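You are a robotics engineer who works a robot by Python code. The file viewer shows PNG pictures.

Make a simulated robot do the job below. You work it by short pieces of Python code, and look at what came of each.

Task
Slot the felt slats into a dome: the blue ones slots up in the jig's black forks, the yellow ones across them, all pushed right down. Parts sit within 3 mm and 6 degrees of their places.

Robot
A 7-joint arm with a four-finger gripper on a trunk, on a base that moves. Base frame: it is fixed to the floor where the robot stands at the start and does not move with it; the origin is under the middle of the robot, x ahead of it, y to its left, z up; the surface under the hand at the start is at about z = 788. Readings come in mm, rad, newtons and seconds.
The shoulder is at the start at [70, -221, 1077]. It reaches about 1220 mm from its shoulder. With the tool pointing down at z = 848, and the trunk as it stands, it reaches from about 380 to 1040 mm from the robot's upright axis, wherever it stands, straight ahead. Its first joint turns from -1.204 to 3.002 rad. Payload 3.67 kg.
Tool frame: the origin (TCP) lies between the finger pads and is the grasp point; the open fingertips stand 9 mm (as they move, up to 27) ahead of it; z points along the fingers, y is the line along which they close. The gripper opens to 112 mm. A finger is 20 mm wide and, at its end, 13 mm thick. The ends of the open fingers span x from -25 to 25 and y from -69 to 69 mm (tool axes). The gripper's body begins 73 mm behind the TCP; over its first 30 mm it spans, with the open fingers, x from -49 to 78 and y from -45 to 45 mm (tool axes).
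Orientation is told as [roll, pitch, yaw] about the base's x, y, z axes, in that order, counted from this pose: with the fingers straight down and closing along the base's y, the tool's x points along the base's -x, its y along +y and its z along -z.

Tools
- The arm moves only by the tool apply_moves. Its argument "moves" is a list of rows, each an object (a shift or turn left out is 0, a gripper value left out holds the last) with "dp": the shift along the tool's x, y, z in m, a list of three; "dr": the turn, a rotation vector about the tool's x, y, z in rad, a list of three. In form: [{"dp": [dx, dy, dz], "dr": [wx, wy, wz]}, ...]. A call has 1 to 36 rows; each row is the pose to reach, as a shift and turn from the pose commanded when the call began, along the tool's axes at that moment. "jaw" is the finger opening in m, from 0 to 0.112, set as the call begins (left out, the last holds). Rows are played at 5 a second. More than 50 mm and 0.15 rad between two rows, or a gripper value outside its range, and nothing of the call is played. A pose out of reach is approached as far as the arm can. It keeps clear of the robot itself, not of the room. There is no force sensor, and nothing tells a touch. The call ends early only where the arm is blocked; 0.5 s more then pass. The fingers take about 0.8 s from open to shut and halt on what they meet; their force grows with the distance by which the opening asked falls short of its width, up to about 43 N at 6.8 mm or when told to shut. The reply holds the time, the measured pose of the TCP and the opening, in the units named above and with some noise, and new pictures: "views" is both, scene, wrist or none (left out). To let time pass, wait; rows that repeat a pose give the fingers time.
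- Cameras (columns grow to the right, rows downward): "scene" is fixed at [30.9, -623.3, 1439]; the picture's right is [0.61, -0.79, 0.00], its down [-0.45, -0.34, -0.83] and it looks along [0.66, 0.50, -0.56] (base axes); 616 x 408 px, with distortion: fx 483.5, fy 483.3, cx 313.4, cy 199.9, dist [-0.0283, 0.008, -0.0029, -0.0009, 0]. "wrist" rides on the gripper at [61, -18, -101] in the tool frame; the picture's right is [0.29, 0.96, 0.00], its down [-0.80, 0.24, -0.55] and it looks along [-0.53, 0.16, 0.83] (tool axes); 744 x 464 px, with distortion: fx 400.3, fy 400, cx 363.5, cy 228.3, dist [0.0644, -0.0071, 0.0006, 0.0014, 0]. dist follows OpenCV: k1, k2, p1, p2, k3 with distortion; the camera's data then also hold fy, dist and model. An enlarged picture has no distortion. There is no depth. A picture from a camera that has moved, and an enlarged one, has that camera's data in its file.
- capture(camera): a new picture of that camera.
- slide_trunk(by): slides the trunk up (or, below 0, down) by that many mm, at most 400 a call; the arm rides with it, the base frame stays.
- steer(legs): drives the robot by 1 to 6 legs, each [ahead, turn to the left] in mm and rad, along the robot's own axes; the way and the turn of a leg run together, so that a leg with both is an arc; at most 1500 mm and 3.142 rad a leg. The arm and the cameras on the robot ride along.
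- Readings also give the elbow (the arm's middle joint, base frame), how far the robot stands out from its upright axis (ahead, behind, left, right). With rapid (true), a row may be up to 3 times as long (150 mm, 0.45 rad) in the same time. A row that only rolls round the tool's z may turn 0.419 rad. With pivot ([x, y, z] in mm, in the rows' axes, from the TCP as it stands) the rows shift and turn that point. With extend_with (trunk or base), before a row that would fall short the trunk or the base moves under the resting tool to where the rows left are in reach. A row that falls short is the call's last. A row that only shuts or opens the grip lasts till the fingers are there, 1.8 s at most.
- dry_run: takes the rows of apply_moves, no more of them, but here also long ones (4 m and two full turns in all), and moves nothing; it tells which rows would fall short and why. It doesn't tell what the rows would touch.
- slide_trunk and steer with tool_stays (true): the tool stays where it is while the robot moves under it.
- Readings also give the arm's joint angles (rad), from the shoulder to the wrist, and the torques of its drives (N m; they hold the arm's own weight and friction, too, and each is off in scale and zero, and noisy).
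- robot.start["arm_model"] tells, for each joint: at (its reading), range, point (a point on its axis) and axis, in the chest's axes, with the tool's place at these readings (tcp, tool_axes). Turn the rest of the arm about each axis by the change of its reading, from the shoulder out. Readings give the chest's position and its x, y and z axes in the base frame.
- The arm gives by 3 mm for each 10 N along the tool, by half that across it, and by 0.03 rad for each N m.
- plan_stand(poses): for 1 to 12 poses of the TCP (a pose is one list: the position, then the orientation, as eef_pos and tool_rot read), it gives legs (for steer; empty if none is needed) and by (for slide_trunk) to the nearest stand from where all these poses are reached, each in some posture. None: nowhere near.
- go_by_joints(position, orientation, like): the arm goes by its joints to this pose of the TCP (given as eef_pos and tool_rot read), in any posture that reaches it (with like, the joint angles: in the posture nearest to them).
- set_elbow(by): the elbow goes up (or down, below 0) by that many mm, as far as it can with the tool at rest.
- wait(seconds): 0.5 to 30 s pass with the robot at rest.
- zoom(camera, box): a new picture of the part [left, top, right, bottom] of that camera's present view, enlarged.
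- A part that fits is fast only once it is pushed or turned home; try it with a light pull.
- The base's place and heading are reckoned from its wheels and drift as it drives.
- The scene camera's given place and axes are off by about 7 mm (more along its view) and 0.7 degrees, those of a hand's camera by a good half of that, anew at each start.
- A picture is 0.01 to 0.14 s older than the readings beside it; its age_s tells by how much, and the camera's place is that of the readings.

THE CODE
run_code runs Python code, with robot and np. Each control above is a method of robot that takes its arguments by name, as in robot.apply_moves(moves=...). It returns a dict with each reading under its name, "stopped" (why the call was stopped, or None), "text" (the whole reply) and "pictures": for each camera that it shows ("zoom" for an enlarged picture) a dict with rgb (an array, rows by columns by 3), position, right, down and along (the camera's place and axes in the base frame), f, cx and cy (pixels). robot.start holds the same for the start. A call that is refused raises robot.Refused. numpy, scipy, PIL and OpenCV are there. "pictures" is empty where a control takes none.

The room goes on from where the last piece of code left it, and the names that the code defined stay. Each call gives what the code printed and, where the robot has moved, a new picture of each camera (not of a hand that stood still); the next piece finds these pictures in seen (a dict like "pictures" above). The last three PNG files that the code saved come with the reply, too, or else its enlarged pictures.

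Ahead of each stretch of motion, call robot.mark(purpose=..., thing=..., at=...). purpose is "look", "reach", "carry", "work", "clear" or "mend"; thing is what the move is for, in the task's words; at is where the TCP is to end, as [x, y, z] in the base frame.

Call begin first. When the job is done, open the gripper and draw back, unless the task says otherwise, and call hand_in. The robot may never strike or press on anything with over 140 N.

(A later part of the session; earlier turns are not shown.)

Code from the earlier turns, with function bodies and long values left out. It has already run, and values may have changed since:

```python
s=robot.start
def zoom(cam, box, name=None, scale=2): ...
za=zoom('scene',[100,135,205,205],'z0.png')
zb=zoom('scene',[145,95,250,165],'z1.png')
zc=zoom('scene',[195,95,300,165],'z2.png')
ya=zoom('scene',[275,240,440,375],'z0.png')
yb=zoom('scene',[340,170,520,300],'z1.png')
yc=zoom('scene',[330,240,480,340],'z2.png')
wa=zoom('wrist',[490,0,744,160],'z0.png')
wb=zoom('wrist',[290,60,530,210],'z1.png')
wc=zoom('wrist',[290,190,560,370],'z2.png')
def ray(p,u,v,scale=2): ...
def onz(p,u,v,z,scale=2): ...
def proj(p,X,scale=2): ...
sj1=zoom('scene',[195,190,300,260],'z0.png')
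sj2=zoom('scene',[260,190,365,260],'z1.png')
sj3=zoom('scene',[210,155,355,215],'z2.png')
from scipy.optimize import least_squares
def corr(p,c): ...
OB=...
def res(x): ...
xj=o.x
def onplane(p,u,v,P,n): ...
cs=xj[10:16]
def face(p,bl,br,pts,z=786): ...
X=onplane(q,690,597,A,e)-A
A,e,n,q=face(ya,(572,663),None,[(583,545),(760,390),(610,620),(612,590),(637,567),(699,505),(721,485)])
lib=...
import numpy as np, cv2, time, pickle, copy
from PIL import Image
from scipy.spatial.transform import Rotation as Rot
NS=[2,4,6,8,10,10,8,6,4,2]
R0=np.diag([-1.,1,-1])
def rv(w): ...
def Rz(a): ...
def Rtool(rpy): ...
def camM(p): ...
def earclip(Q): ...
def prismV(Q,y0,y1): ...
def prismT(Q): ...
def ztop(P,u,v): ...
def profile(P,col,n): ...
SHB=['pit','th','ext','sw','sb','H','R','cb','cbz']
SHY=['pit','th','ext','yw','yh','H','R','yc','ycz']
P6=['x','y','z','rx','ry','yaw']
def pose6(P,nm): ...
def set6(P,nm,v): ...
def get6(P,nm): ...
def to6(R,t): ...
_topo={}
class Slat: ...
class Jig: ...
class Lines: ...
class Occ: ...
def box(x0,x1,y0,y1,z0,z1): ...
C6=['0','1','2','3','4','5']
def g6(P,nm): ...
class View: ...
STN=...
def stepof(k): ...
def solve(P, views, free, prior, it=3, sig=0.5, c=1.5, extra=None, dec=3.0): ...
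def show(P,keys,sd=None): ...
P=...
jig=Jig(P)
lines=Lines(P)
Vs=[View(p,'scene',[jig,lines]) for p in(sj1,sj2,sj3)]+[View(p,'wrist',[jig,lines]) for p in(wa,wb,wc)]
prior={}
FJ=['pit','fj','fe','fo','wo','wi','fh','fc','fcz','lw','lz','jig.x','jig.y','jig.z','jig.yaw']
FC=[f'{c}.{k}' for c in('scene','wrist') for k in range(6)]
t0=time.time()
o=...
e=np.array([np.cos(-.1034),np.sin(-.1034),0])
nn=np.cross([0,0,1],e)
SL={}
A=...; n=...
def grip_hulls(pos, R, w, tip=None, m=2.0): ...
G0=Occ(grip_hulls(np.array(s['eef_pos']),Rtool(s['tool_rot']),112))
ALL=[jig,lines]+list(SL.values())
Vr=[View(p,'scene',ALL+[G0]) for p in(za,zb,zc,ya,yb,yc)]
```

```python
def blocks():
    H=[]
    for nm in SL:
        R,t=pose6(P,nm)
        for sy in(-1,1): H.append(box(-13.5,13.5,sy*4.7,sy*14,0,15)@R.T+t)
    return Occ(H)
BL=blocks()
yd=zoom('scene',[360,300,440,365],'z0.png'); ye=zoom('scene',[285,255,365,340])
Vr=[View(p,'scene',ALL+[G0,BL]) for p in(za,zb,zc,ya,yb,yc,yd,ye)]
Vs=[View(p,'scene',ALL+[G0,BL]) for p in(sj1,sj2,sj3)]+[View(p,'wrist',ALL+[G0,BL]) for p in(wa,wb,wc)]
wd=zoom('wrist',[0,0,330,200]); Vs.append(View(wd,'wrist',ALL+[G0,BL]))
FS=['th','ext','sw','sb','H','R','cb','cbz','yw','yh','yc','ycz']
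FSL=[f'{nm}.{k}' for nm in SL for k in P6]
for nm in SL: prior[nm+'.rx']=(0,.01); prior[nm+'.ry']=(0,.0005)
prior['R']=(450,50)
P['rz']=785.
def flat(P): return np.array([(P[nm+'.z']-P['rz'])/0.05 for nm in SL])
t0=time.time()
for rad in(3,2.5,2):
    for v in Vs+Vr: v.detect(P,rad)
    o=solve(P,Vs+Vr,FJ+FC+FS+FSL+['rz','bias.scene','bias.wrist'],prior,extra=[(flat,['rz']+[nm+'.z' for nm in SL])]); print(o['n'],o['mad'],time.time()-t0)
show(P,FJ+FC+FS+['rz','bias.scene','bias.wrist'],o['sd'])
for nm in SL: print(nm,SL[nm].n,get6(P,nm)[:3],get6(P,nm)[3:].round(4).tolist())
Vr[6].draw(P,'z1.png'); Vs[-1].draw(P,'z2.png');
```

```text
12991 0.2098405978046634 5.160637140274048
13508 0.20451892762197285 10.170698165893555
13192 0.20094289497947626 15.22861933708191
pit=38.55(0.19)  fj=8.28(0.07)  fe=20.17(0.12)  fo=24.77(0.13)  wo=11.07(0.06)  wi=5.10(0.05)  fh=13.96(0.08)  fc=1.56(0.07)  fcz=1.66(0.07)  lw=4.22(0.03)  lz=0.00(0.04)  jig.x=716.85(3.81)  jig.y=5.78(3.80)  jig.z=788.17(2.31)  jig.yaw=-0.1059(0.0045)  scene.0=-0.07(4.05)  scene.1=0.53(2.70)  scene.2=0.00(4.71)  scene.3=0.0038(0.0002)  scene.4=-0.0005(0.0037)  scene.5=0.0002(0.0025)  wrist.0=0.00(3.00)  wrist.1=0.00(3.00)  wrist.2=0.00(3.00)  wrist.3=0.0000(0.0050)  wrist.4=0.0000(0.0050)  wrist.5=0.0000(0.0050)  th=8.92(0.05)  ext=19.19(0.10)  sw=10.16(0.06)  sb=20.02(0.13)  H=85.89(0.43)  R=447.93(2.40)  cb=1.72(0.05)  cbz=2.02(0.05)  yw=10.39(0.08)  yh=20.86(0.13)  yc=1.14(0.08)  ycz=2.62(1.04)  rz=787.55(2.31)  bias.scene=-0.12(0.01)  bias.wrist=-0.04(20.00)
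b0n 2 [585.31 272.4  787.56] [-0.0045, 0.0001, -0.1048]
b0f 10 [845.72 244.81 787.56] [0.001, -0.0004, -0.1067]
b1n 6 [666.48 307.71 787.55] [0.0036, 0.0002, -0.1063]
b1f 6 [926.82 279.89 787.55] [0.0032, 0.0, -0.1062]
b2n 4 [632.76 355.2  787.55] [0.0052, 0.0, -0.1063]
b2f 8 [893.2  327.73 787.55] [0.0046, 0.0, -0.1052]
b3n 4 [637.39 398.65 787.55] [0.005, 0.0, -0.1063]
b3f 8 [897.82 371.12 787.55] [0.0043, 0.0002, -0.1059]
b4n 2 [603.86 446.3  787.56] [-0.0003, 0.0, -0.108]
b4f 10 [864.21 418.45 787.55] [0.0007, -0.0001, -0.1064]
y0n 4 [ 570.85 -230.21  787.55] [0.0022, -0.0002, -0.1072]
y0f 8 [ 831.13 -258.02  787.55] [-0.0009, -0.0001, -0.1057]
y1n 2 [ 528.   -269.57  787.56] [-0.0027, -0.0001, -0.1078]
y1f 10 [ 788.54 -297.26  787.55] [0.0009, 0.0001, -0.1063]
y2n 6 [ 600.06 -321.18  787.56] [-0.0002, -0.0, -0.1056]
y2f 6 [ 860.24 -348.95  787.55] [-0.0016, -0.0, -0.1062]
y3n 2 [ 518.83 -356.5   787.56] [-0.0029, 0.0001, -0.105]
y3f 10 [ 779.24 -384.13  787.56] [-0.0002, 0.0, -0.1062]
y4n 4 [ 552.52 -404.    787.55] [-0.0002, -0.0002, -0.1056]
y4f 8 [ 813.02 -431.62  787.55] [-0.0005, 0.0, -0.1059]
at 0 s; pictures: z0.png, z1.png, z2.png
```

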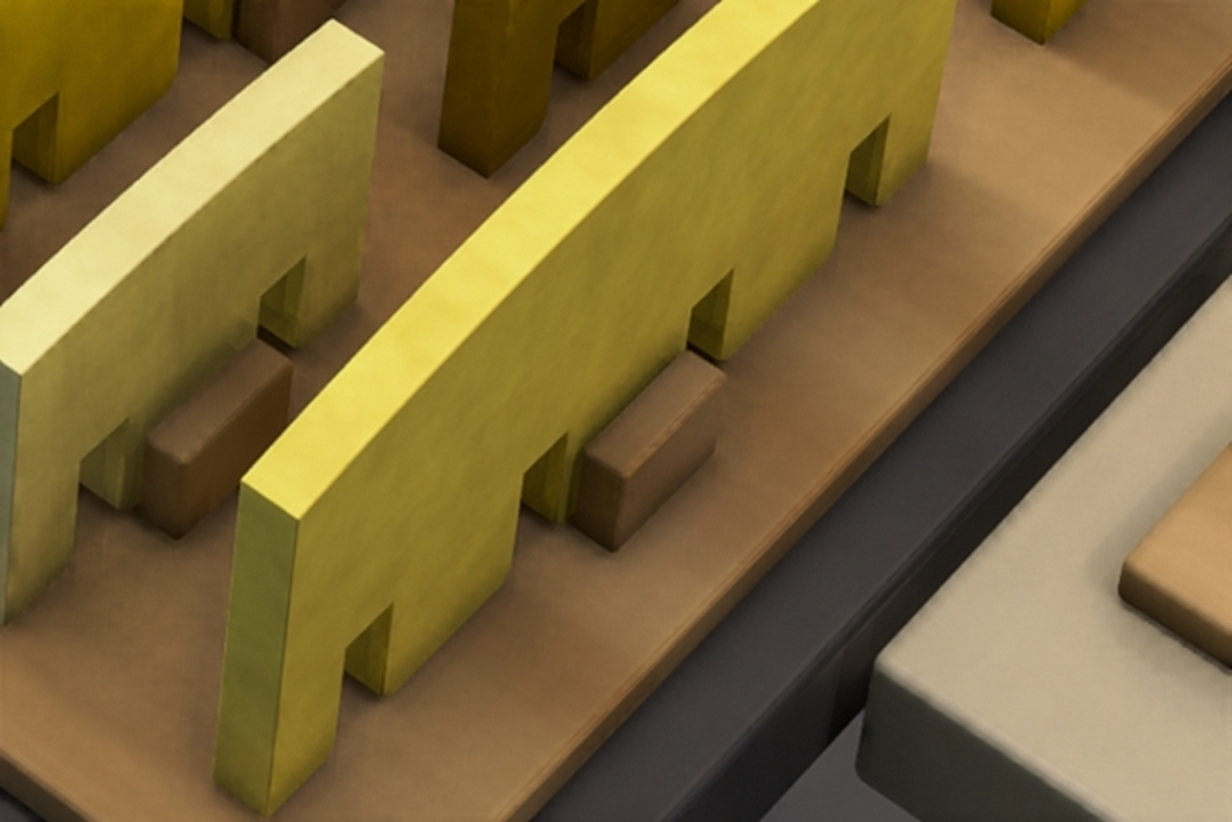

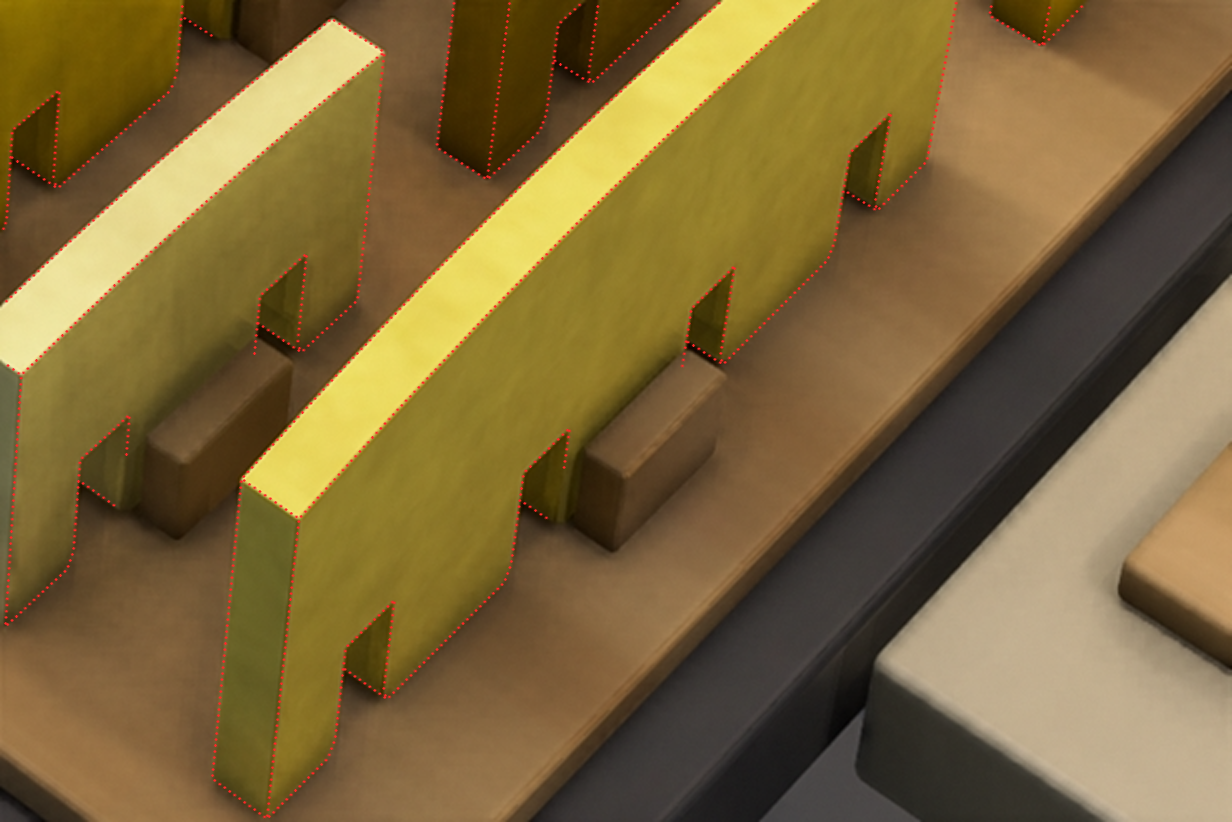

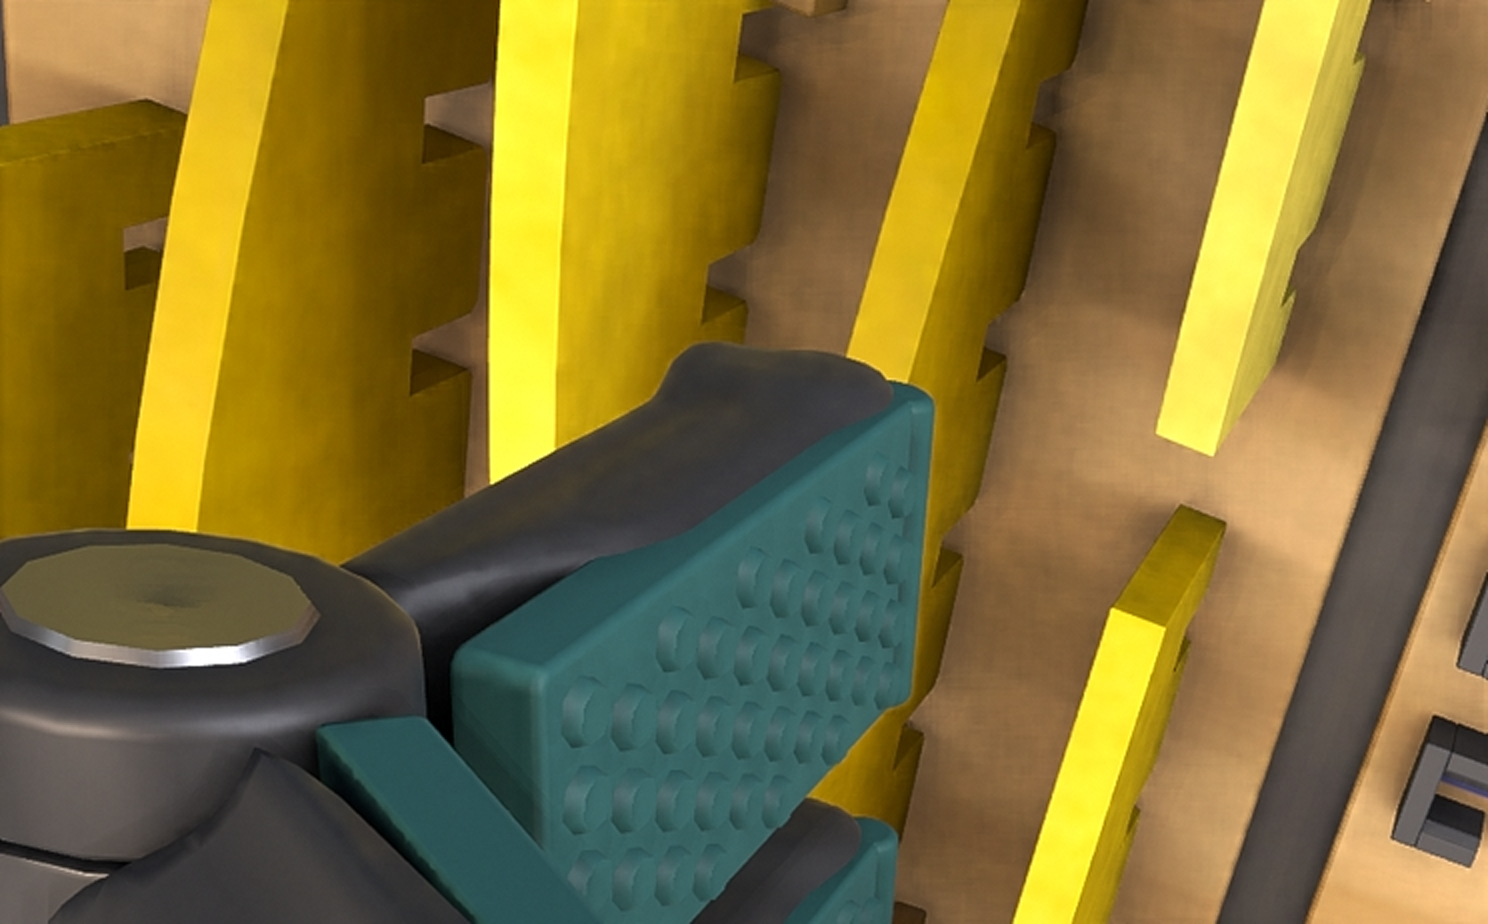

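```python
def grip_hulls(pos,R,w,tip=None,m=2.,cam='scene'):
    if tip is None: tip=np.interp(w,[0,40,80,112],[27,26,20,9])
    H=[box(-49-m,49+m,-45-m,45+m,-260,-73+m),box(35,90,-50,15,-150,-85)] if cam=='scene' else [box(-49,26,-45,45,-100,-72)]
    for sy in(-1,1):
        y=lambda a,b:sorted((sy*a,sy*b))
        H.append(box(-25-m,25+m,*y(w/2-0.3,w/2+15+m),tip-48,tip+m))
        H.append(np.vstack([box(-25-m,25+m,*y(w/2-0.3,w/2+22+m),tip-66,tip-40),box(-25-m,25+m,*y(8,40),-85,-65)]))
    return [h@R.T+pos for h in H]
G0w=Occ(grip_hulls(np.array(s['eef_pos']),Rtool(s['tool_rot']),112,cam='wrist'))
Vs=Vs[:3]+[View(p,'wrist',ALL+[G0w,BL]) for p in(wa,wb,wc,wd)]
Pb=dict(P)
o=solve(P,[],[ 'rz'],{'rz':(P['rz'],1)})
for rad in(12,8,4,2.5,2):
    for v in Vs+Vr: v.detect(P,rad if v.cam=='wrist' else 2,sep=(rad<5 or v.cam=='scene'))
    o=solve(P,Vs+Vr,FJ+FC+FS+FSL+['rz','bias.scene','bias.wrist'],prior,extra=[(flat,['rz']+[nm+'.z' for nm in SL])],c=1.5 if rad<5 else 6); print(o['n'],o['mad'])
show(P,FJ+FC+FS+['rz','bias.scene','bias.wrist'],o['sd'])
Vs[-1].draw(P,'z2.png');
sg=zoom('scene',[250,75,400,190],'z0.png'); wg=zoom('wrist',[450,170,744,440],'z1.png')
```

```text
16216 0.3949407735631608
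16275 0.4720569591556796
15013 0.2813529810551077
15005 0.24973200509895732
14798 0.24648572246937397
pit=38.47(0.18)  fj=8.27(0.06)  fe=20.08(0.10)  fo=24.73(0.12)  wo=11.03(0.06)  wi=5.05(0.04)  fh=13.89(0.08)  fc=1.65(0.05)  fcz=1.64(0.06)  lw=4.18(0.03)  lz=-0.04(0.04)  jig.x=718.94(2.58)  jig.y=-0.14(2.58)  jig.z=787.52(2.02)  jig.yaw=-0.1098(0.0033)  scene.0=2.19(3.00)  scene.1=2.11(1.94)  scene.2=1.15(4.14)  scene.3=0.0036(0.0001)  scene.4=0.0027(0.0027)  scene.5=0.0023(0.0019)  wrist.0=0.84(2.23)  wrist.1=0.56(2.18)  wrist.2=-1.23(1.96)  wrist.3=-0.0060(0.0004)  wrist.4=-0.0171(0.0019)  wrist.5=-0.0113(0.0028)  th=8.92(0.05)  ext=19.24(0.09)  sw=10.14(0.06)  sb=19.97(0.13)  H=85.79(0.41)  R=446.70(2.25)  cb=1.72(0.05)  cbz=2.03(0.05)  yw=10.37(0.08)  yh=20.90(0.12)  yc=1.16(0.08)  ycz=3.33(0.79)  rz=785.83(2.03)  bias.scene=-0.11(0.01)  bias.wrist=0.08(0.03)
at 0 s; pictures: z2.png, z0.png, z1.png
```

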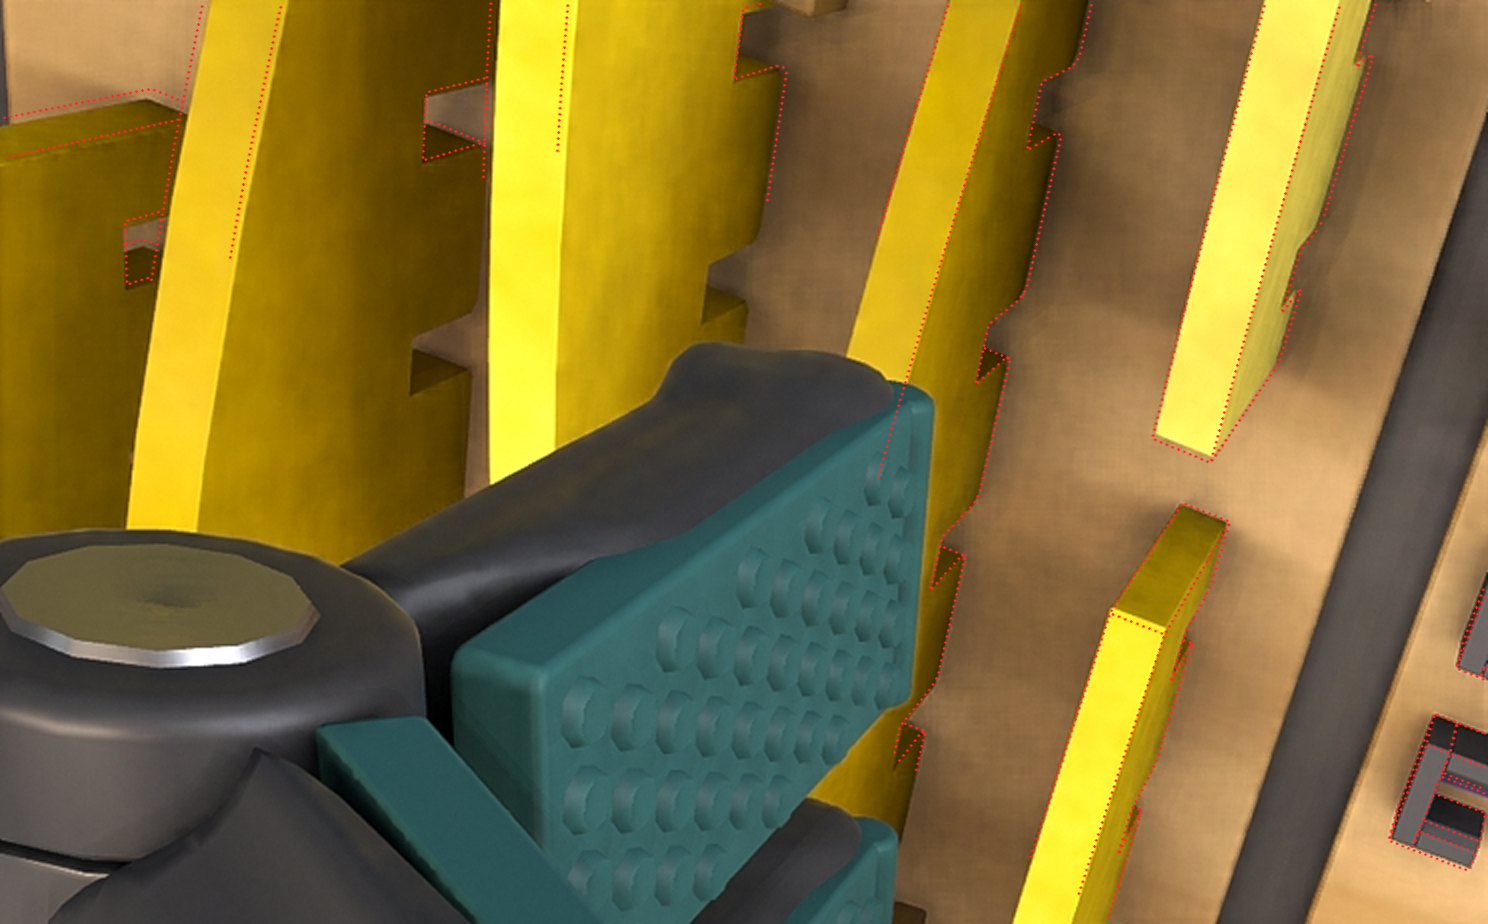

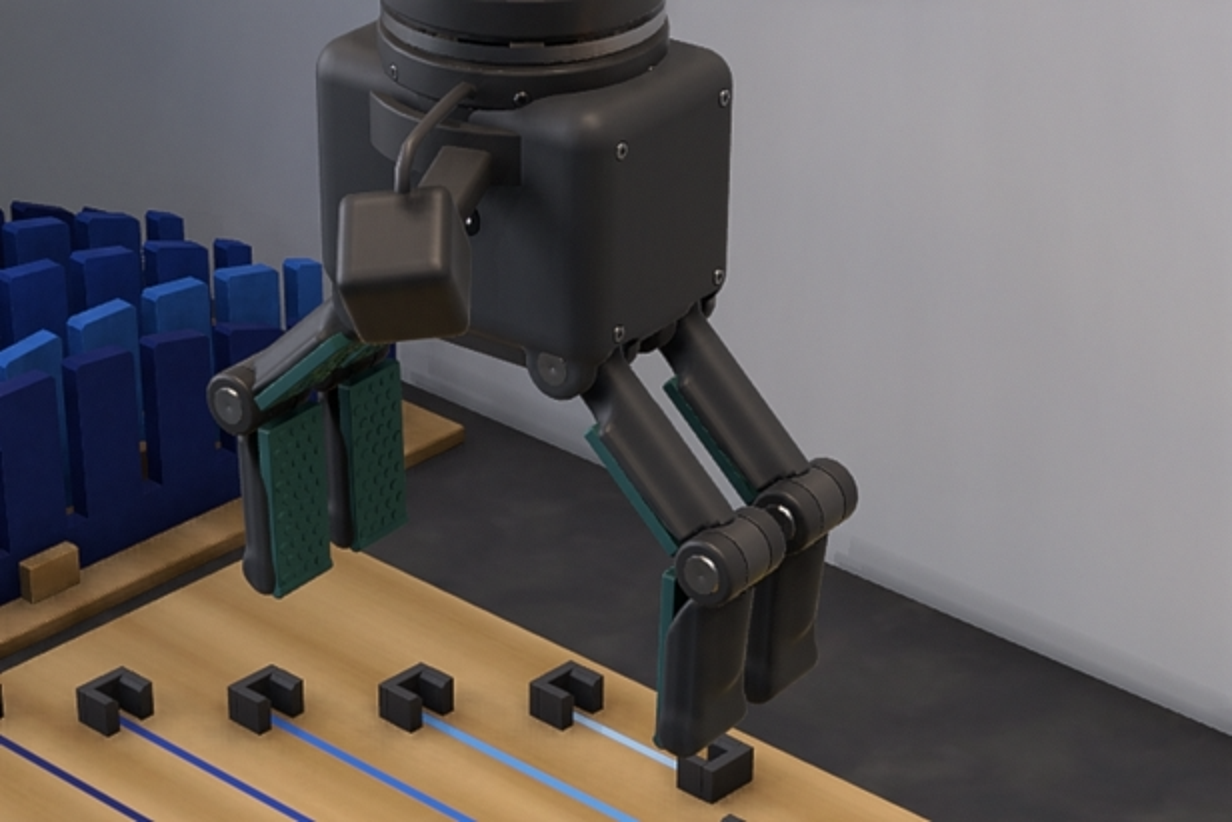

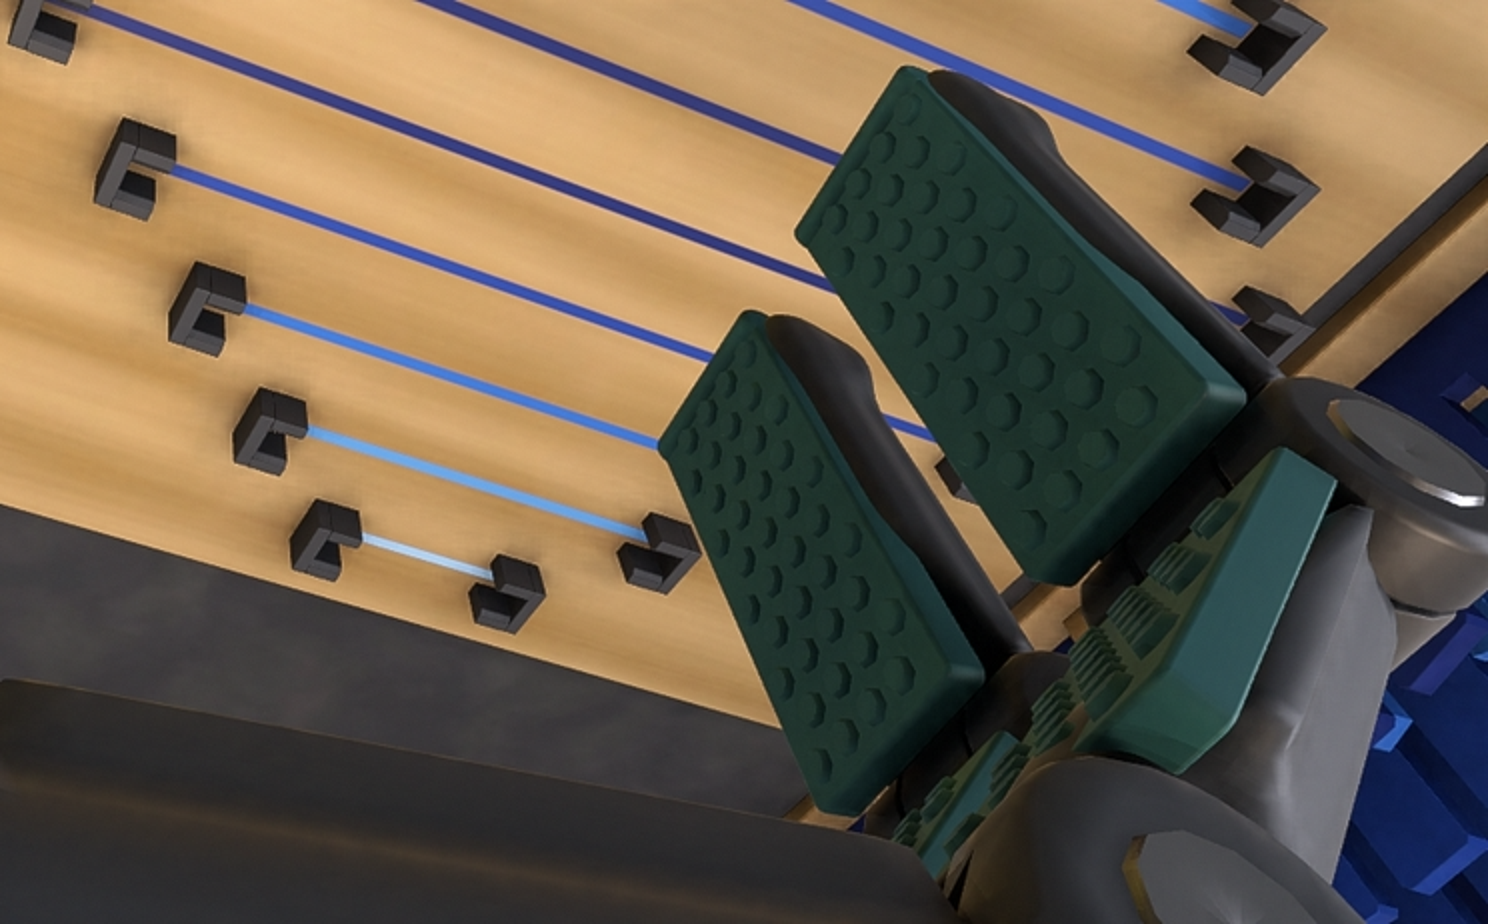

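```python
P.update(Pb)
def fres(c):
    for k in range(6): P[f'wrist.{k}']=c[k]
    r=[]; R,t=pose6(P,'jig')
    for p,i,sd,su,k,uv in OB:
        if p['rgb'].shape[1]==616: continue
        L=(NS[i]-1)/2*P['pit']; X=R@[(i-4.5)*P['pit']+su*(P['wi'] if k[1]=='I' else P['wo']),sd*(L+(P['fo'] if k[1]=='O' else P['fj'])),P['fh'] if k[0]=='T' else 0]+t
        r+=list((View(p,'wrist',[]).proj(P,X)[0]+.5)*2-.5-uv)
    return np.array(r)
o=least_squares(fres,np.zeros(6),x_scale='jac',loss='soft_l1'); print(fres(o.x).std(),o.x.round(4).tolist())
P['bias.wrist']=0
for rad in(4,3,2.5,2):
    for v in Vs+Vr: v.detect(P,rad if v.cam=='wrist' else 2)
    o=solve(P,Vs+Vr,FJ+FC+FS+FSL+['rz','bias.scene','bias.wrist'],prior,extra=[(flat,['rz']+[nm+'.z' for nm in SL])]); print(o['n'],o['mad'])
show(P,FJ+FC+FS+['rz','bias.scene','bias.wrist'],o['sd'])
Vs[-1].draw(P,'z2.png');
def tri(*a):
    A=0;b=0
    for v,uv in a:
        o,d=v.ray(P,*uv,2); M=np.eye(3)-np.outer(d,d); A=A+M; b=b+M@o
    X=np.linalg.solve(A,b); return X,[np.linalg.norm(np.cross(X-v.ray(P,*uv,2)[0],v.ray(P,*uv,2)[1])) for v,uv in a]
vsg=View(sg,'scene',[]); vwg=View(wg,'wrist',[])
Rt=Rtool(s['tool_rot']); p0=np.array(s['eef_pos'])
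for nm,a,b in [('tip near',(278,598),(903,67)),('tip inner',(331,567),(795,235)),('tip inner2',(356,551),(745,312)),('tip far',(407,522),(658,446)),('top near',(268,432),(1210,393)),('top near2',(349,385),(952,675)),('top far',(398,360),(820,806)),('knuckle',(226,402),(1408,452))]:
    X,d=tri((vsg,a),(vwg,b)); print(nm,Rt.T@(X-p0),np.round(d,1))
def tool_on(v,uv,ax,val):
    o,d=v.ray(P,*uv,2); o=Rt.T@(o-p0); d=Rt.T@d; return o+d*(val-o[ax])/d[ax]
for nm,uv in [('knuckleR',(699,574)),('baseR',(552,370)),('knuckleL',(226,402)),('kn edge',(675,572)),('kn edge',(722,580))]: print(nm,tool_on(vsg,uv,0,27))
```

```text
1.3403476482824537 [0.4492, 6.8824, -8.0805, 0.0047, -0.0016, 0.0036]
15877 0.21535424788493207
16251 0.21387604816428074
16348 0.21453495487165455
16237 0.212573498139763
pit=38.37(0.18)  fj=8.18(0.05)  fe=20.01(0.10)  fo=24.64(0.12)  wo=11.03(0.05)  wi=5.02(0.03)  fh=13.92(0.07)  fc=2.22(0.03)  fcz=1.63(0.06)  lw=4.22(0.02)  lz=-0.03(0.03)  jig.x=713.89(2.58)  jig.y=4.21(2.59)  jig.z=785.05(2.03)  jig.yaw=-0.1034(0.0033)  scene.0=0.90(2.99)  scene.1=5.08(1.94)  scene.2=4.81(4.13)  scene.3=0.0040(0.0001)  scene.4=-0.0022(0.0027)  scene.5=-0.0013(0.0019)  wrist.0=0.16(2.23)  wrist.1=2.61(2.18)  wrist.2=-4.80(1.96)  wrist.3=0.0048(0.0002)  wrist.4=-0.0002(0.0018)  wrist.5=0.0018(0.0028)  th=8.86(0.04)  ext=19.05(0.09)  sw=10.12(0.06)  sb=19.87(0.12)  H=85.27(0.41)  R=447.03(2.24)  cb=1.70(0.05)  cbz=2.00(0.05)  yw=10.35(0.08)  yh=20.72(0.12)  yc=1.17(0.08)  ycz=2.72(0.86)  rz=784.97(2.03)  bias.scene=-0.13(0.01)  bias.wrist=-0.05(0.02)
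tip near [20.9  62.37 10.29] [0.3 0.3]
tip inner [ 0.93 62.22 10.06] [0.1 0.1]
tip inner2 [-9.24 62.31  9.92] [0.3 0.3]
tip far [-29.22  62.16   9.9 ] [0.1 0.1]
top near [ 20.57  63.69 -35.07] [0. 0.]
top near2 [ -8.38  62.24 -36.75] [0.2 0.2]
top far [-24.13  59.41 -38.44] [0.3 0.3]
knuckle [ 22.35  74.97 -39.77] [0.6 0.6]
knuckleR [ 27.   -68.19 -43.14]
baseR [ 27.   -27.4  -80.41]
knuckleL [ 27.    70.96 -43.38]
kn edge [ 27.   -61.75 -41.48]
kn edge [ 27.   -74.34 -43.71]
at 0 s; pictures: z2.png
```

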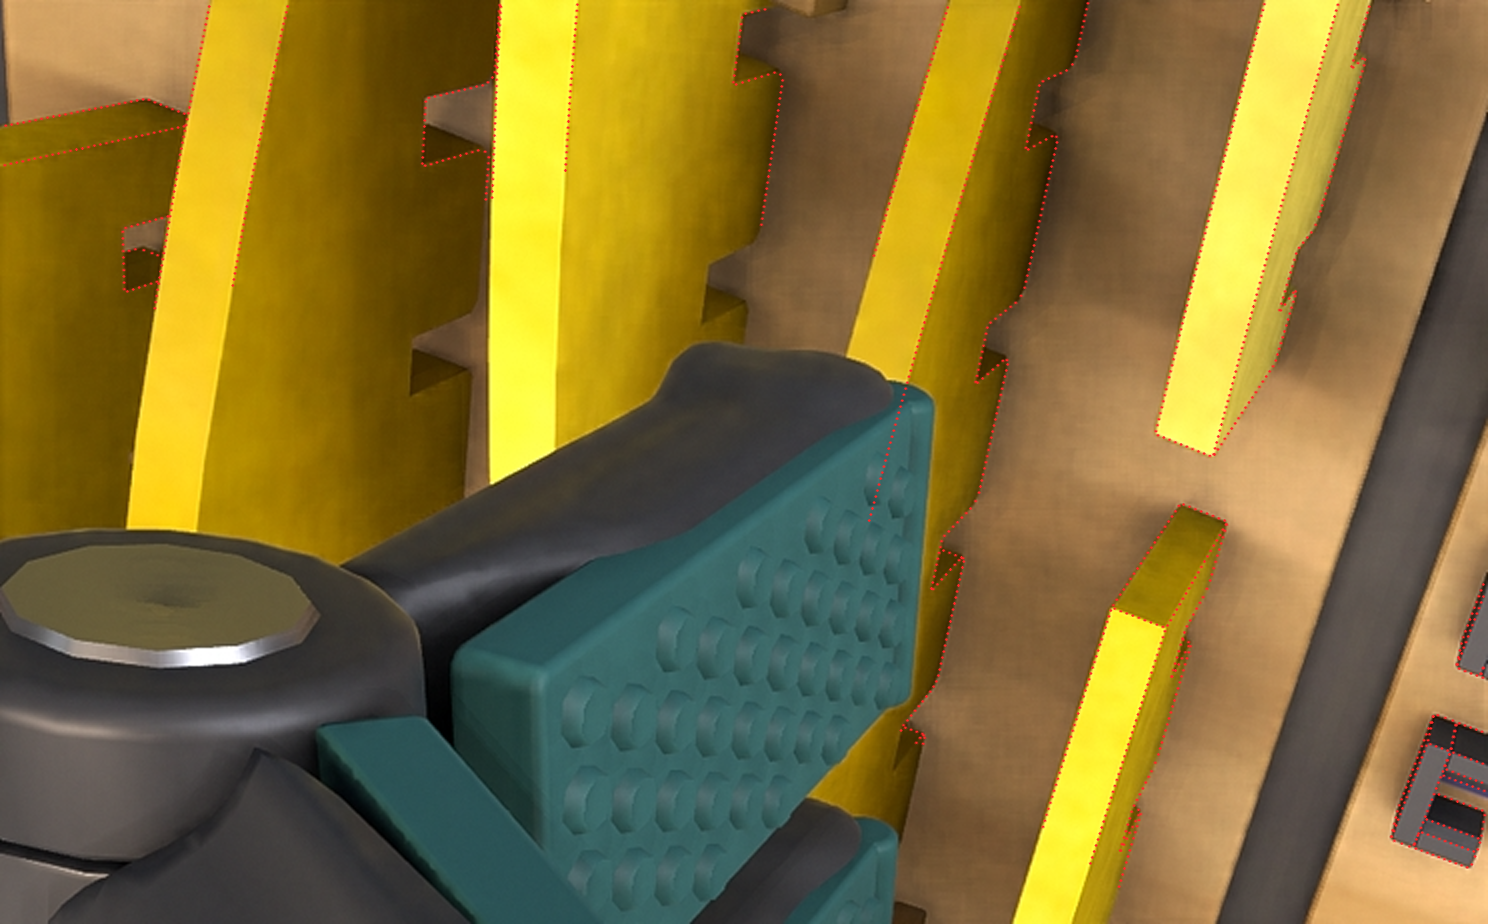

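```python
AM=s['arm_model']; AQ=np.array(AM['at']); APT=np.array(AM['point']); AAX=np.array(AM['axis']); AAX/=np.linalg.norm(AAX,axis=1)[:,None]; ARG=np.array(AM['range'])
def fk(q):
    R=np.eye(3); t=np.zeros(3); pts=[]; ax=[]
    for i in range(7):
        pts.append(R@APT[i]+t); ax.append(R@AAX[i]); Ri=rv(AAX[i]*(q[i]-AQ[i])); t=t+R@(APT[i]-Ri@APT[i]); R=R@Ri
    return R@np.array(AM['tcp'])+t, R@np.array(AM['tool_axes']).T, np.array(pts), np.array(ax)
def ik(p,R,q0):
    def f(q):
        a,b,_,_=fk(q); return np.r_[a-p,300*Rot.from_matrix(b@R.T).as_rotvec(),0.5*(q-q0)]
    o=least_squares(f,np.clip(q0,ARG[:,0]+.06,ARG[:,1]-.06),bounds=(ARG[:,0]+.05,ARG[:,1]-.05)); return o.x,np.linalg.norm(o.fun[:6])
keys={'b4f':([865,415,866],-.1),'b4f up':([865,415,980],-.1),'b1f up':([928,277,980],-.1),'b3f up':([899,368,980],-.1),'b4n':([605,443,832],-.1),'j9':([890,-18,832],-1.67),'j9+':([890,-18,832],1.47),'j0':([546,17,832],-1.67),'j0+':([546,17,832],1.47),'y3n':([520,-360,850],-.1),'y1n':([530,-273,850],-.1),'y4f':([814,-434,880],-.1)}
for turn in(0,0.3,0.4):
    print('turn',turn)
    for k,(p,yw) in keys.items():
        q,er=ik(Rz(-turn)@(np.array(p)-[0,0,1077.3]),Rtool([0,0,yw-turn]),AQ)
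        print('  ',k,round(er,1),q,Rz(turn)@fk(q)[2][3]+[0,0,1077])
vs0=View(zoom('scene',[0,0,616,408],'z0.png'),'scene',[])
```

```text
turn 0
   b4f 39.1 [ 1.58 -0.35  1.57  0.65 -1.57 -1.5   1.1 ] [ 545.46   -7.84 1082.94]
   b4f up 43.8 [ 1.73 -0.35  1.57  0.63 -1.45 -1.57  1.09] [ 539.69   -7.82 1151.15]
   b1f up 2.1 [ 1.72 -0.35  1.55  0.35 -1.45 -1.67  0.81] [ 540.4    -7.83 1146.55]
   b3f up 32.9 [ 1.72 -0.35  1.57  0.53 -1.46 -1.6   0.98] [ 540.14   -7.82 1148.22]
   b4n 0.0 [ 1.85 -0.35  1.2   1.25 -1.15 -1.23  1.58] [ 530.89  -10.09 1198.12]
   j9 0.0 [ 2.18 -0.32 -0.03  1.28  0.26 -0.89  1.75] [ 497.32  -60.36 1328.46]
   j9+ 0.0 [ 2.09  0.04  0.49  1.28 -0.55 -0.95 -0.9 ] [ 536.99 -222.78 1308.53]
   j0 0.0 [ 2.63 -0.35  0.34  2.17  0.32 -0.39  1.84] [ 335.2   -30.58 1483.38]
   j0+ 0.0 [ 2.47 -0.    0.55  2.17 -0.76 -0.49 -0.33] [ 419.47 -201.07 1463.32]
   y3n 0.0 [ 2.69  0.27 -0.2   2.31 -0.44 -0.36  0.22] [ 321.34 -367.7  1509.65]
   y1n 0.0 [ 2.65  0.15 -0.05  2.33 -0.35 -0.33  0.31] [ 343.01 -300.98 1513.94]
   y4f 0.0 [ 2.37  0.38  0.01  1.52 -0.38 -0.84  0.09] [ 433.68 -415.69 1395.83]
turn 0.3
   b4f 0.0 [ 1.98 -0.33  0.23  0.79 -0.09 -1.17  0.83] [ 521.65  114.56 1240.97]
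   b4f up 0.0 [ 2.08 -0.32  0.25  0.74 -0.07 -1.32  0.82] [ 506.46  105.31 1286.91]
   b1f up 0.0 [ 2.14 -0.15  0.21  0.91 -0.1  -1.23  0.68] [ 536.25   26.02 1325.06]
   b3f up 0.0 [ 2.08 -0.26  0.24  0.75 -0.09 -1.31  0.76] [ 524.16   79.14 1289.85]
   b4n 0.0 [ 2.27 -0.35  0.57  1.47 -0.32 -0.8   1.25] [ 444.07  112.65 1364.25]
   j9 0.0 [ 2.24 -0.08 -0.21  1.51  0.31 -0.77  1.67] [ 530.3   -30.32 1372.93]
   j9+ 0.0 [ 2.22  0.36  0.31  1.51 -0.63 -0.85 -0.81] [ 575.92 -234.09 1347.15]
   j0 0.0 [ 2.63 -0.29  0.04  2.33  0.72 -0.36  1.46] [ 351.92   33.22 1493.46]
   j0+ 0.0 [ 2.56  0.16  0.28  2.33 -0.82 -0.39 -0.23] [ 452.87 -168.66 1487.5 ]
   y3n 0.0 [ 2.85  0.39 -0.63  2.42 -0.48 -0.29  0.15] [ 351.28 -351.42 1522.  ]
   y1n 0.0 [ 2.78  0.29 -0.43  2.46 -0.38 -0.25  0.27] [ 377.16 -284.71 1527.56]
   y4f 0.0 [ 2.61  0.61 -0.34  1.67 -0.44 -0.78  0.09] [ 453.93 -415.34 1420.24]
turn 0.4
   b4f 0.0 [ 2.04 -0.23  0.19  0.93 -0.08 -1.1   0.83] [ 531.29  121.33 1272.12]
   b4f up 0.0 [ 2.14 -0.22  0.22  0.88 -0.07 -1.25  0.82] [ 513.14  108.57 1319.93]
   b1f up 0.0 [ 2.19 -0.06  0.16  1.02 -0.11 -1.18  0.68] [ 543.73   28.64 1351.04]
   b3f up 0.0 [ 2.14 -0.16  0.2   0.89 -0.09 -1.24  0.77] [ 531.1    81.98 1322.21]
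   b4n 0.0 [ 2.33 -0.35  0.42  1.54 -0.12 -0.74  1.12] [ 419.77  147.01 1384.65]
   j9 0.0 [ 2.27 -0.   -0.28  1.58  0.33 -0.74  1.64] [ 541.07  -19.99 1384.87]
   j9+ 0.0 [ 2.28  0.46  0.23  1.58 -0.67 -0.83 -0.79] [ 586.52 -236.26 1356.54]
   j0 0.0 [ 2.62 -0.21 -0.05  2.38  0.73 -0.32  1.44] [ 369.32   34.41 1500.68]
   j0+ 0.0 [ 2.6   0.21  0.17  2.38 -0.85 -0.35 -0.21] [ 461.44 -154.58 1494.98]
   y3n 0.0 [ 2.92  0.42 -0.79  2.44 -0.47 -0.27  0.09] [ 360.05 -341.96 1524.91]
   y1n 9.5 [ 2.92  0.47 -0.54  2.46 -0.84 -0.37  0.66] [ 370.39 -358.4  1513.43]
   y4f 0.0 [ 2.71  0.66 -0.5   1.71 -0.44 -0.76  0.07] [ 460.07 -408.54 1426.56]
at 0 s; pictures: z0.png
```

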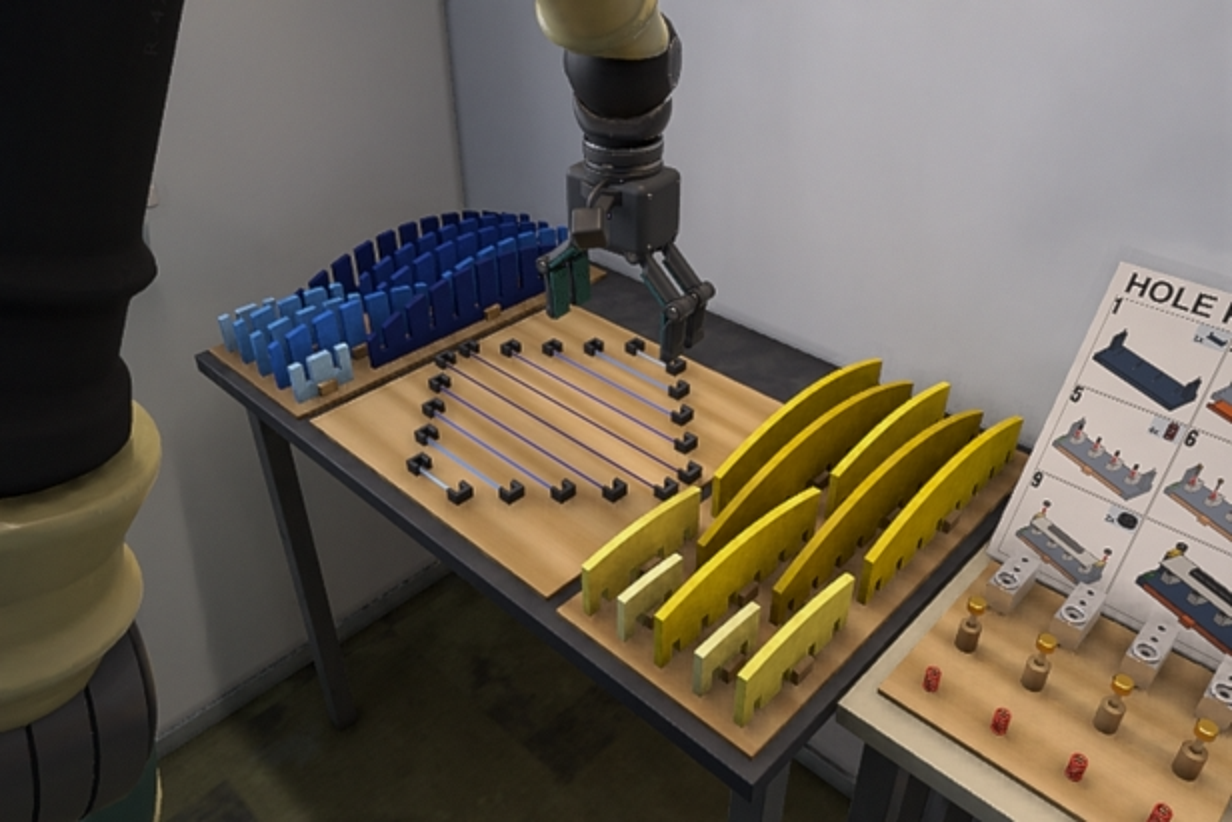

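```python
vwd=Vs[-1]
PADS=[(vsg,(278,598),(24.7,57.3,9)),(vsg,(331,567),(5.2,57.3,9)),(vsg,(356,551),(-5.2,57.3,9)),(vsg,(407,522),(-24.7,57.3,9)),(vsg,(657,743),(24.7,-57.3,9)),
(vwg,(903,67),(24.7,57.3,9)),(vwg,(795,235),(5.2,57.3,9)),(vwg,(745,312),(-5.2,57.3,9)),(vwg,(658,446),(-24.7,57.3,9)),
(vwd,(927,395),(24.7,-57.3,9)),(vwd,(910,703),(5.2,-57.3,9)),(vwd,(892,825),(-5.2,-57.3,9))]
STN['s0']=dict(pos=np.array(s['eef_pos']),R=Rtool(s['tool_rot']),w=112.2)
def toolpose(P,st):
    c=g6(P,st); return STN[st]['pos']+c[:3], rv(c[3:])@STN[st]['R']
for v in Vs+[vwg]:
    if v.cam=='wrist': v.st='s0'; v.deps=['wrist.'+k for k in C6]+['s0.'+k for k in C6]
def padres(P,raw=False):
    p,R=toolpose(P,'s0'); r=[]
    for v,uv,X in PADS:
        q,z=v.proj(P,R@np.array(X)+p,True); r+=list((q[0]-((np.array(uv)+.5)/2-.5))*z[0]/v.p['f']/(1 if raw else 0.5))
    return np.array(r)
for k in range(3): prior[f's0.{k}']=(0,1.); prior[f's0.{k+3}']=(0,.002)
F0=[f's0.{k}' for k in range(6)]
EX=[(flat,['rz']+[nm+'.z' for nm in SL]),(padres,FC+F0)]
o=solve(P,Vs+Vr,FJ+FC+F0+FS+FSL+['rz','bias.scene','bias.wrist'],prior,extra=EX,it=5); print(o['n'],o['mad'])
show(P,FJ+FC+F0+FS+['rz','bias.scene','bias.wrist'],o['sd']); print(padres(P,True).reshape(-1,2).T)
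for nm in SL: print(nm,SL[nm].n,get6(P,nm)[:3],get6(P,nm)[3:].round(4).tolist())
v=vs0
for uv in [(160,752),(440,570)]:
    o_,d=v.ray(P,*uv,2); print('wall foot',o_+d*(0-o_[2])/d[2])
for uv in [(196,356),(750,790),(1035,455),(620,268)]:
    o_,d=v.ray(P,*uv,2); print('table',o_+d*(778-o_[2])/d[2])
```

```text
16237 0.2123814229453376
pit=38.23(0.12)  fj=8.15(0.04)  fe=19.94(0.07)  fo=24.55(0.08)  wo=10.99(0.04)  wi=5.00(0.03)  fh=13.87(0.06)  fc=2.22(0.03)  fcz=1.63(0.06)  lw=4.20(0.02)  lz=-0.03(0.03)  jig.x=709.53(1.24)  jig.y=-1.68(1.19)  jig.z=787.43(1.28)  jig.yaw=-0.1064(0.0026)  scene.0=-0.11(2.13)  scene.1=7.29(0.97)  scene.2=1.54(2.66)  scene.3=0.0040(0.0001)  scene.4=0.0002(0.0022)  scene.5=0.0004(0.0015)  wrist.0=-3.10(0.36)  wrist.1=-1.69(0.30)  wrist.2=-8.60(0.36)  wrist.3=0.0042(0.0018)  wrist.4=-0.0017(0.0021)  wrist.5=0.0044(0.0020)  s0.0=0.09(0.96)  s0.1=0.07(0.96)  s0.2=0.34(0.92)  s0.3=-0.0004(0.0017)  s0.4=0.0005(0.0018)  s0.5=0.0000(0.0019)  th=8.83(0.03)  ext=18.98(0.07)  sw=10.09(0.04)  sb=19.80(0.10)  H=84.96(0.28)  R=445.41(1.60)  cb=1.69(0.05)  cbz=1.99(0.05)  yw=10.31(0.07)  yh=20.64(0.09)  yc=1.16(0.08)  ycz=2.71(0.86)  rz=787.36(1.28)  bias.scene=-0.13(0.01)  bias.wrist=-0.05(0.02)
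[[ 0.53 -0.01  0.37 -0.25 -0.4   0.08  0.25  0.19  0.38 -0.03 -0.53 -0.11]
 [-0.17  0.06  0.13  0.19  0.38  0.52  0.07  0.15 -0.18  0.27 -0.75  0.23]]
b0n 2 [578.8  261.93 787.36] [-0.0055, 0.0001, -0.1047]
b0f 10 [836.84 234.5  787.36] [-0.0011, -0.0001, -0.1064]
b1n 6 [659.25 296.89 787.34] [0.0019, 0.0004, -0.1057]
b1f 6 [917.28 269.25 787.36] [0.0013, 0.0, -0.1061]
b2n 4 [625.86 343.92 787.35] [0.0037, 0.0001, -0.1059]
b2f 8 [884.   316.74 787.35] [0.0037, 0.0001, -0.1048]
b3n 4 [630.47 386.96 787.35] [0.0036, 0.0001, -0.1057]
b3f 8 [888.59 359.66 787.35] [0.0028, 0.0003, -0.1055]
b4n 2 [597.28 434.19 787.36] [-0.0005, 0.0, -0.108]
b4f 10 [855.32 406.59 787.35] [-0.0006, 0.0, -0.1057]
y0n 4 [ 564.14 -235.9   787.34] [0.0005, -0.0, -0.1073]
y0f 8 [ 822.15 -263.48  787.35] [-0.0006, -0.0001, -0.1059]
y1n 2 [ 521.68 -274.83  787.36] [-0.0033, -0.0001, -0.1083]
y1f 10 [ 779.66 -302.48  787.36] [-0.0012, 0.0003, -0.1064]
y2n 6 [ 593.05 -326.02  787.38] [-0.0011, 0.0001, -0.106]
y2f 6 [ 850.89 -353.65  787.36] [-0.0022, -0.0, -0.1067]
y3n 2 [ 512.53 -360.95  787.36] [-0.0036, 0.0001, -0.1055]
y3f 10 [ 770.62 -388.48  787.34] [-0.0015, -0.0001, -0.1067]
y4n 4 [ 545.91 -408.01  787.36] [-0.0008, -0.0002, -0.106]
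y4f 8 [ 803.89 -435.57  787.38] [-0.0016, 0.0002, -0.1063]
wall foot [350.89 642.61   0.  ]
wall foot [957.77 585.21   0.  ]
table [534.74 477.33 778.  ]
table [ 431.77 -435.6   778.  ]
table [ 990.28 -471.67  778.  ]
table [1081.17  192.69  778.  ]
at 0 s; pictures: none, as the robot has not moved
```

```python
LOG=[]
robot.mark(purpose='reach',thing='blue slat (shortest)',at=[579,262,835])
r=robot.steer(legs=[[0,0.27]])
print(r['text']); LOG.append(('steer',{k:v for k,v in r.items() if k!='pictures'}))
last=r
p=robot.capture(camera='wrist')['pictures']['wrist']
Rt=Rtool(r['tool_rot']); print(Rt.T@(p['position']-r['eef_pos']), (Rt.T@camM(p)).round(4).tolist())
p=s['pictures']['wrist']; Rt=Rtool(s['tool_rot']); print(Rt.T@(p['position']-s['eef_pos']), (Rt.T@camM(p)).round(4).tolist())
print(r['pictures']['scene']['position'],r['pictures']['scene']['along'])
```

```text
t: 1.4
eef_pos: [635.0, -11.8, 1019.6]
tool_rot: [0.0, -0.001, 0.265]
grip_width: 112.2
joint angles: [2.831, 0.131, 0.183, 2.089, -0.257, -0.782, 0.321]
joint torques: [29.59, 0.3, 3.2, -12.96, 0.38, -0.24, -0.03]
elbow: [327.0, -205.8, 1556.4]
trunk travel left (down, up): [-525.0, 315.0]
robot x, y, heading: [2.7, 1.0, 0.262]
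stands out: [676.0, 280.0, 300.0, 354.0]
chest position: [0.3, -0.8, 1078.8]
chest axes: [[0.9656, 0.2601, -0.0001], [-0.2601, 0.9656, 0.0007], [0.0003, -0.0007, 1.0]]
[  61.71  -20.84 -102.56] [[0.2851, -0.7985, -0.5301], [0.9585, 0.2374, 0.1579], [-0.0003, -0.5531, 0.8331]]
[  60.1  -19.9 -100.7] [[0.2884, -0.7967, -0.5311], [0.9575, 0.2398, 0.1602], [-0.0003, -0.5547, 0.832]]
[  30.9 -623.3 1439. ] [ 0.66  0.5  -0.56]
at 1 s; pictures: scene, wrist
```

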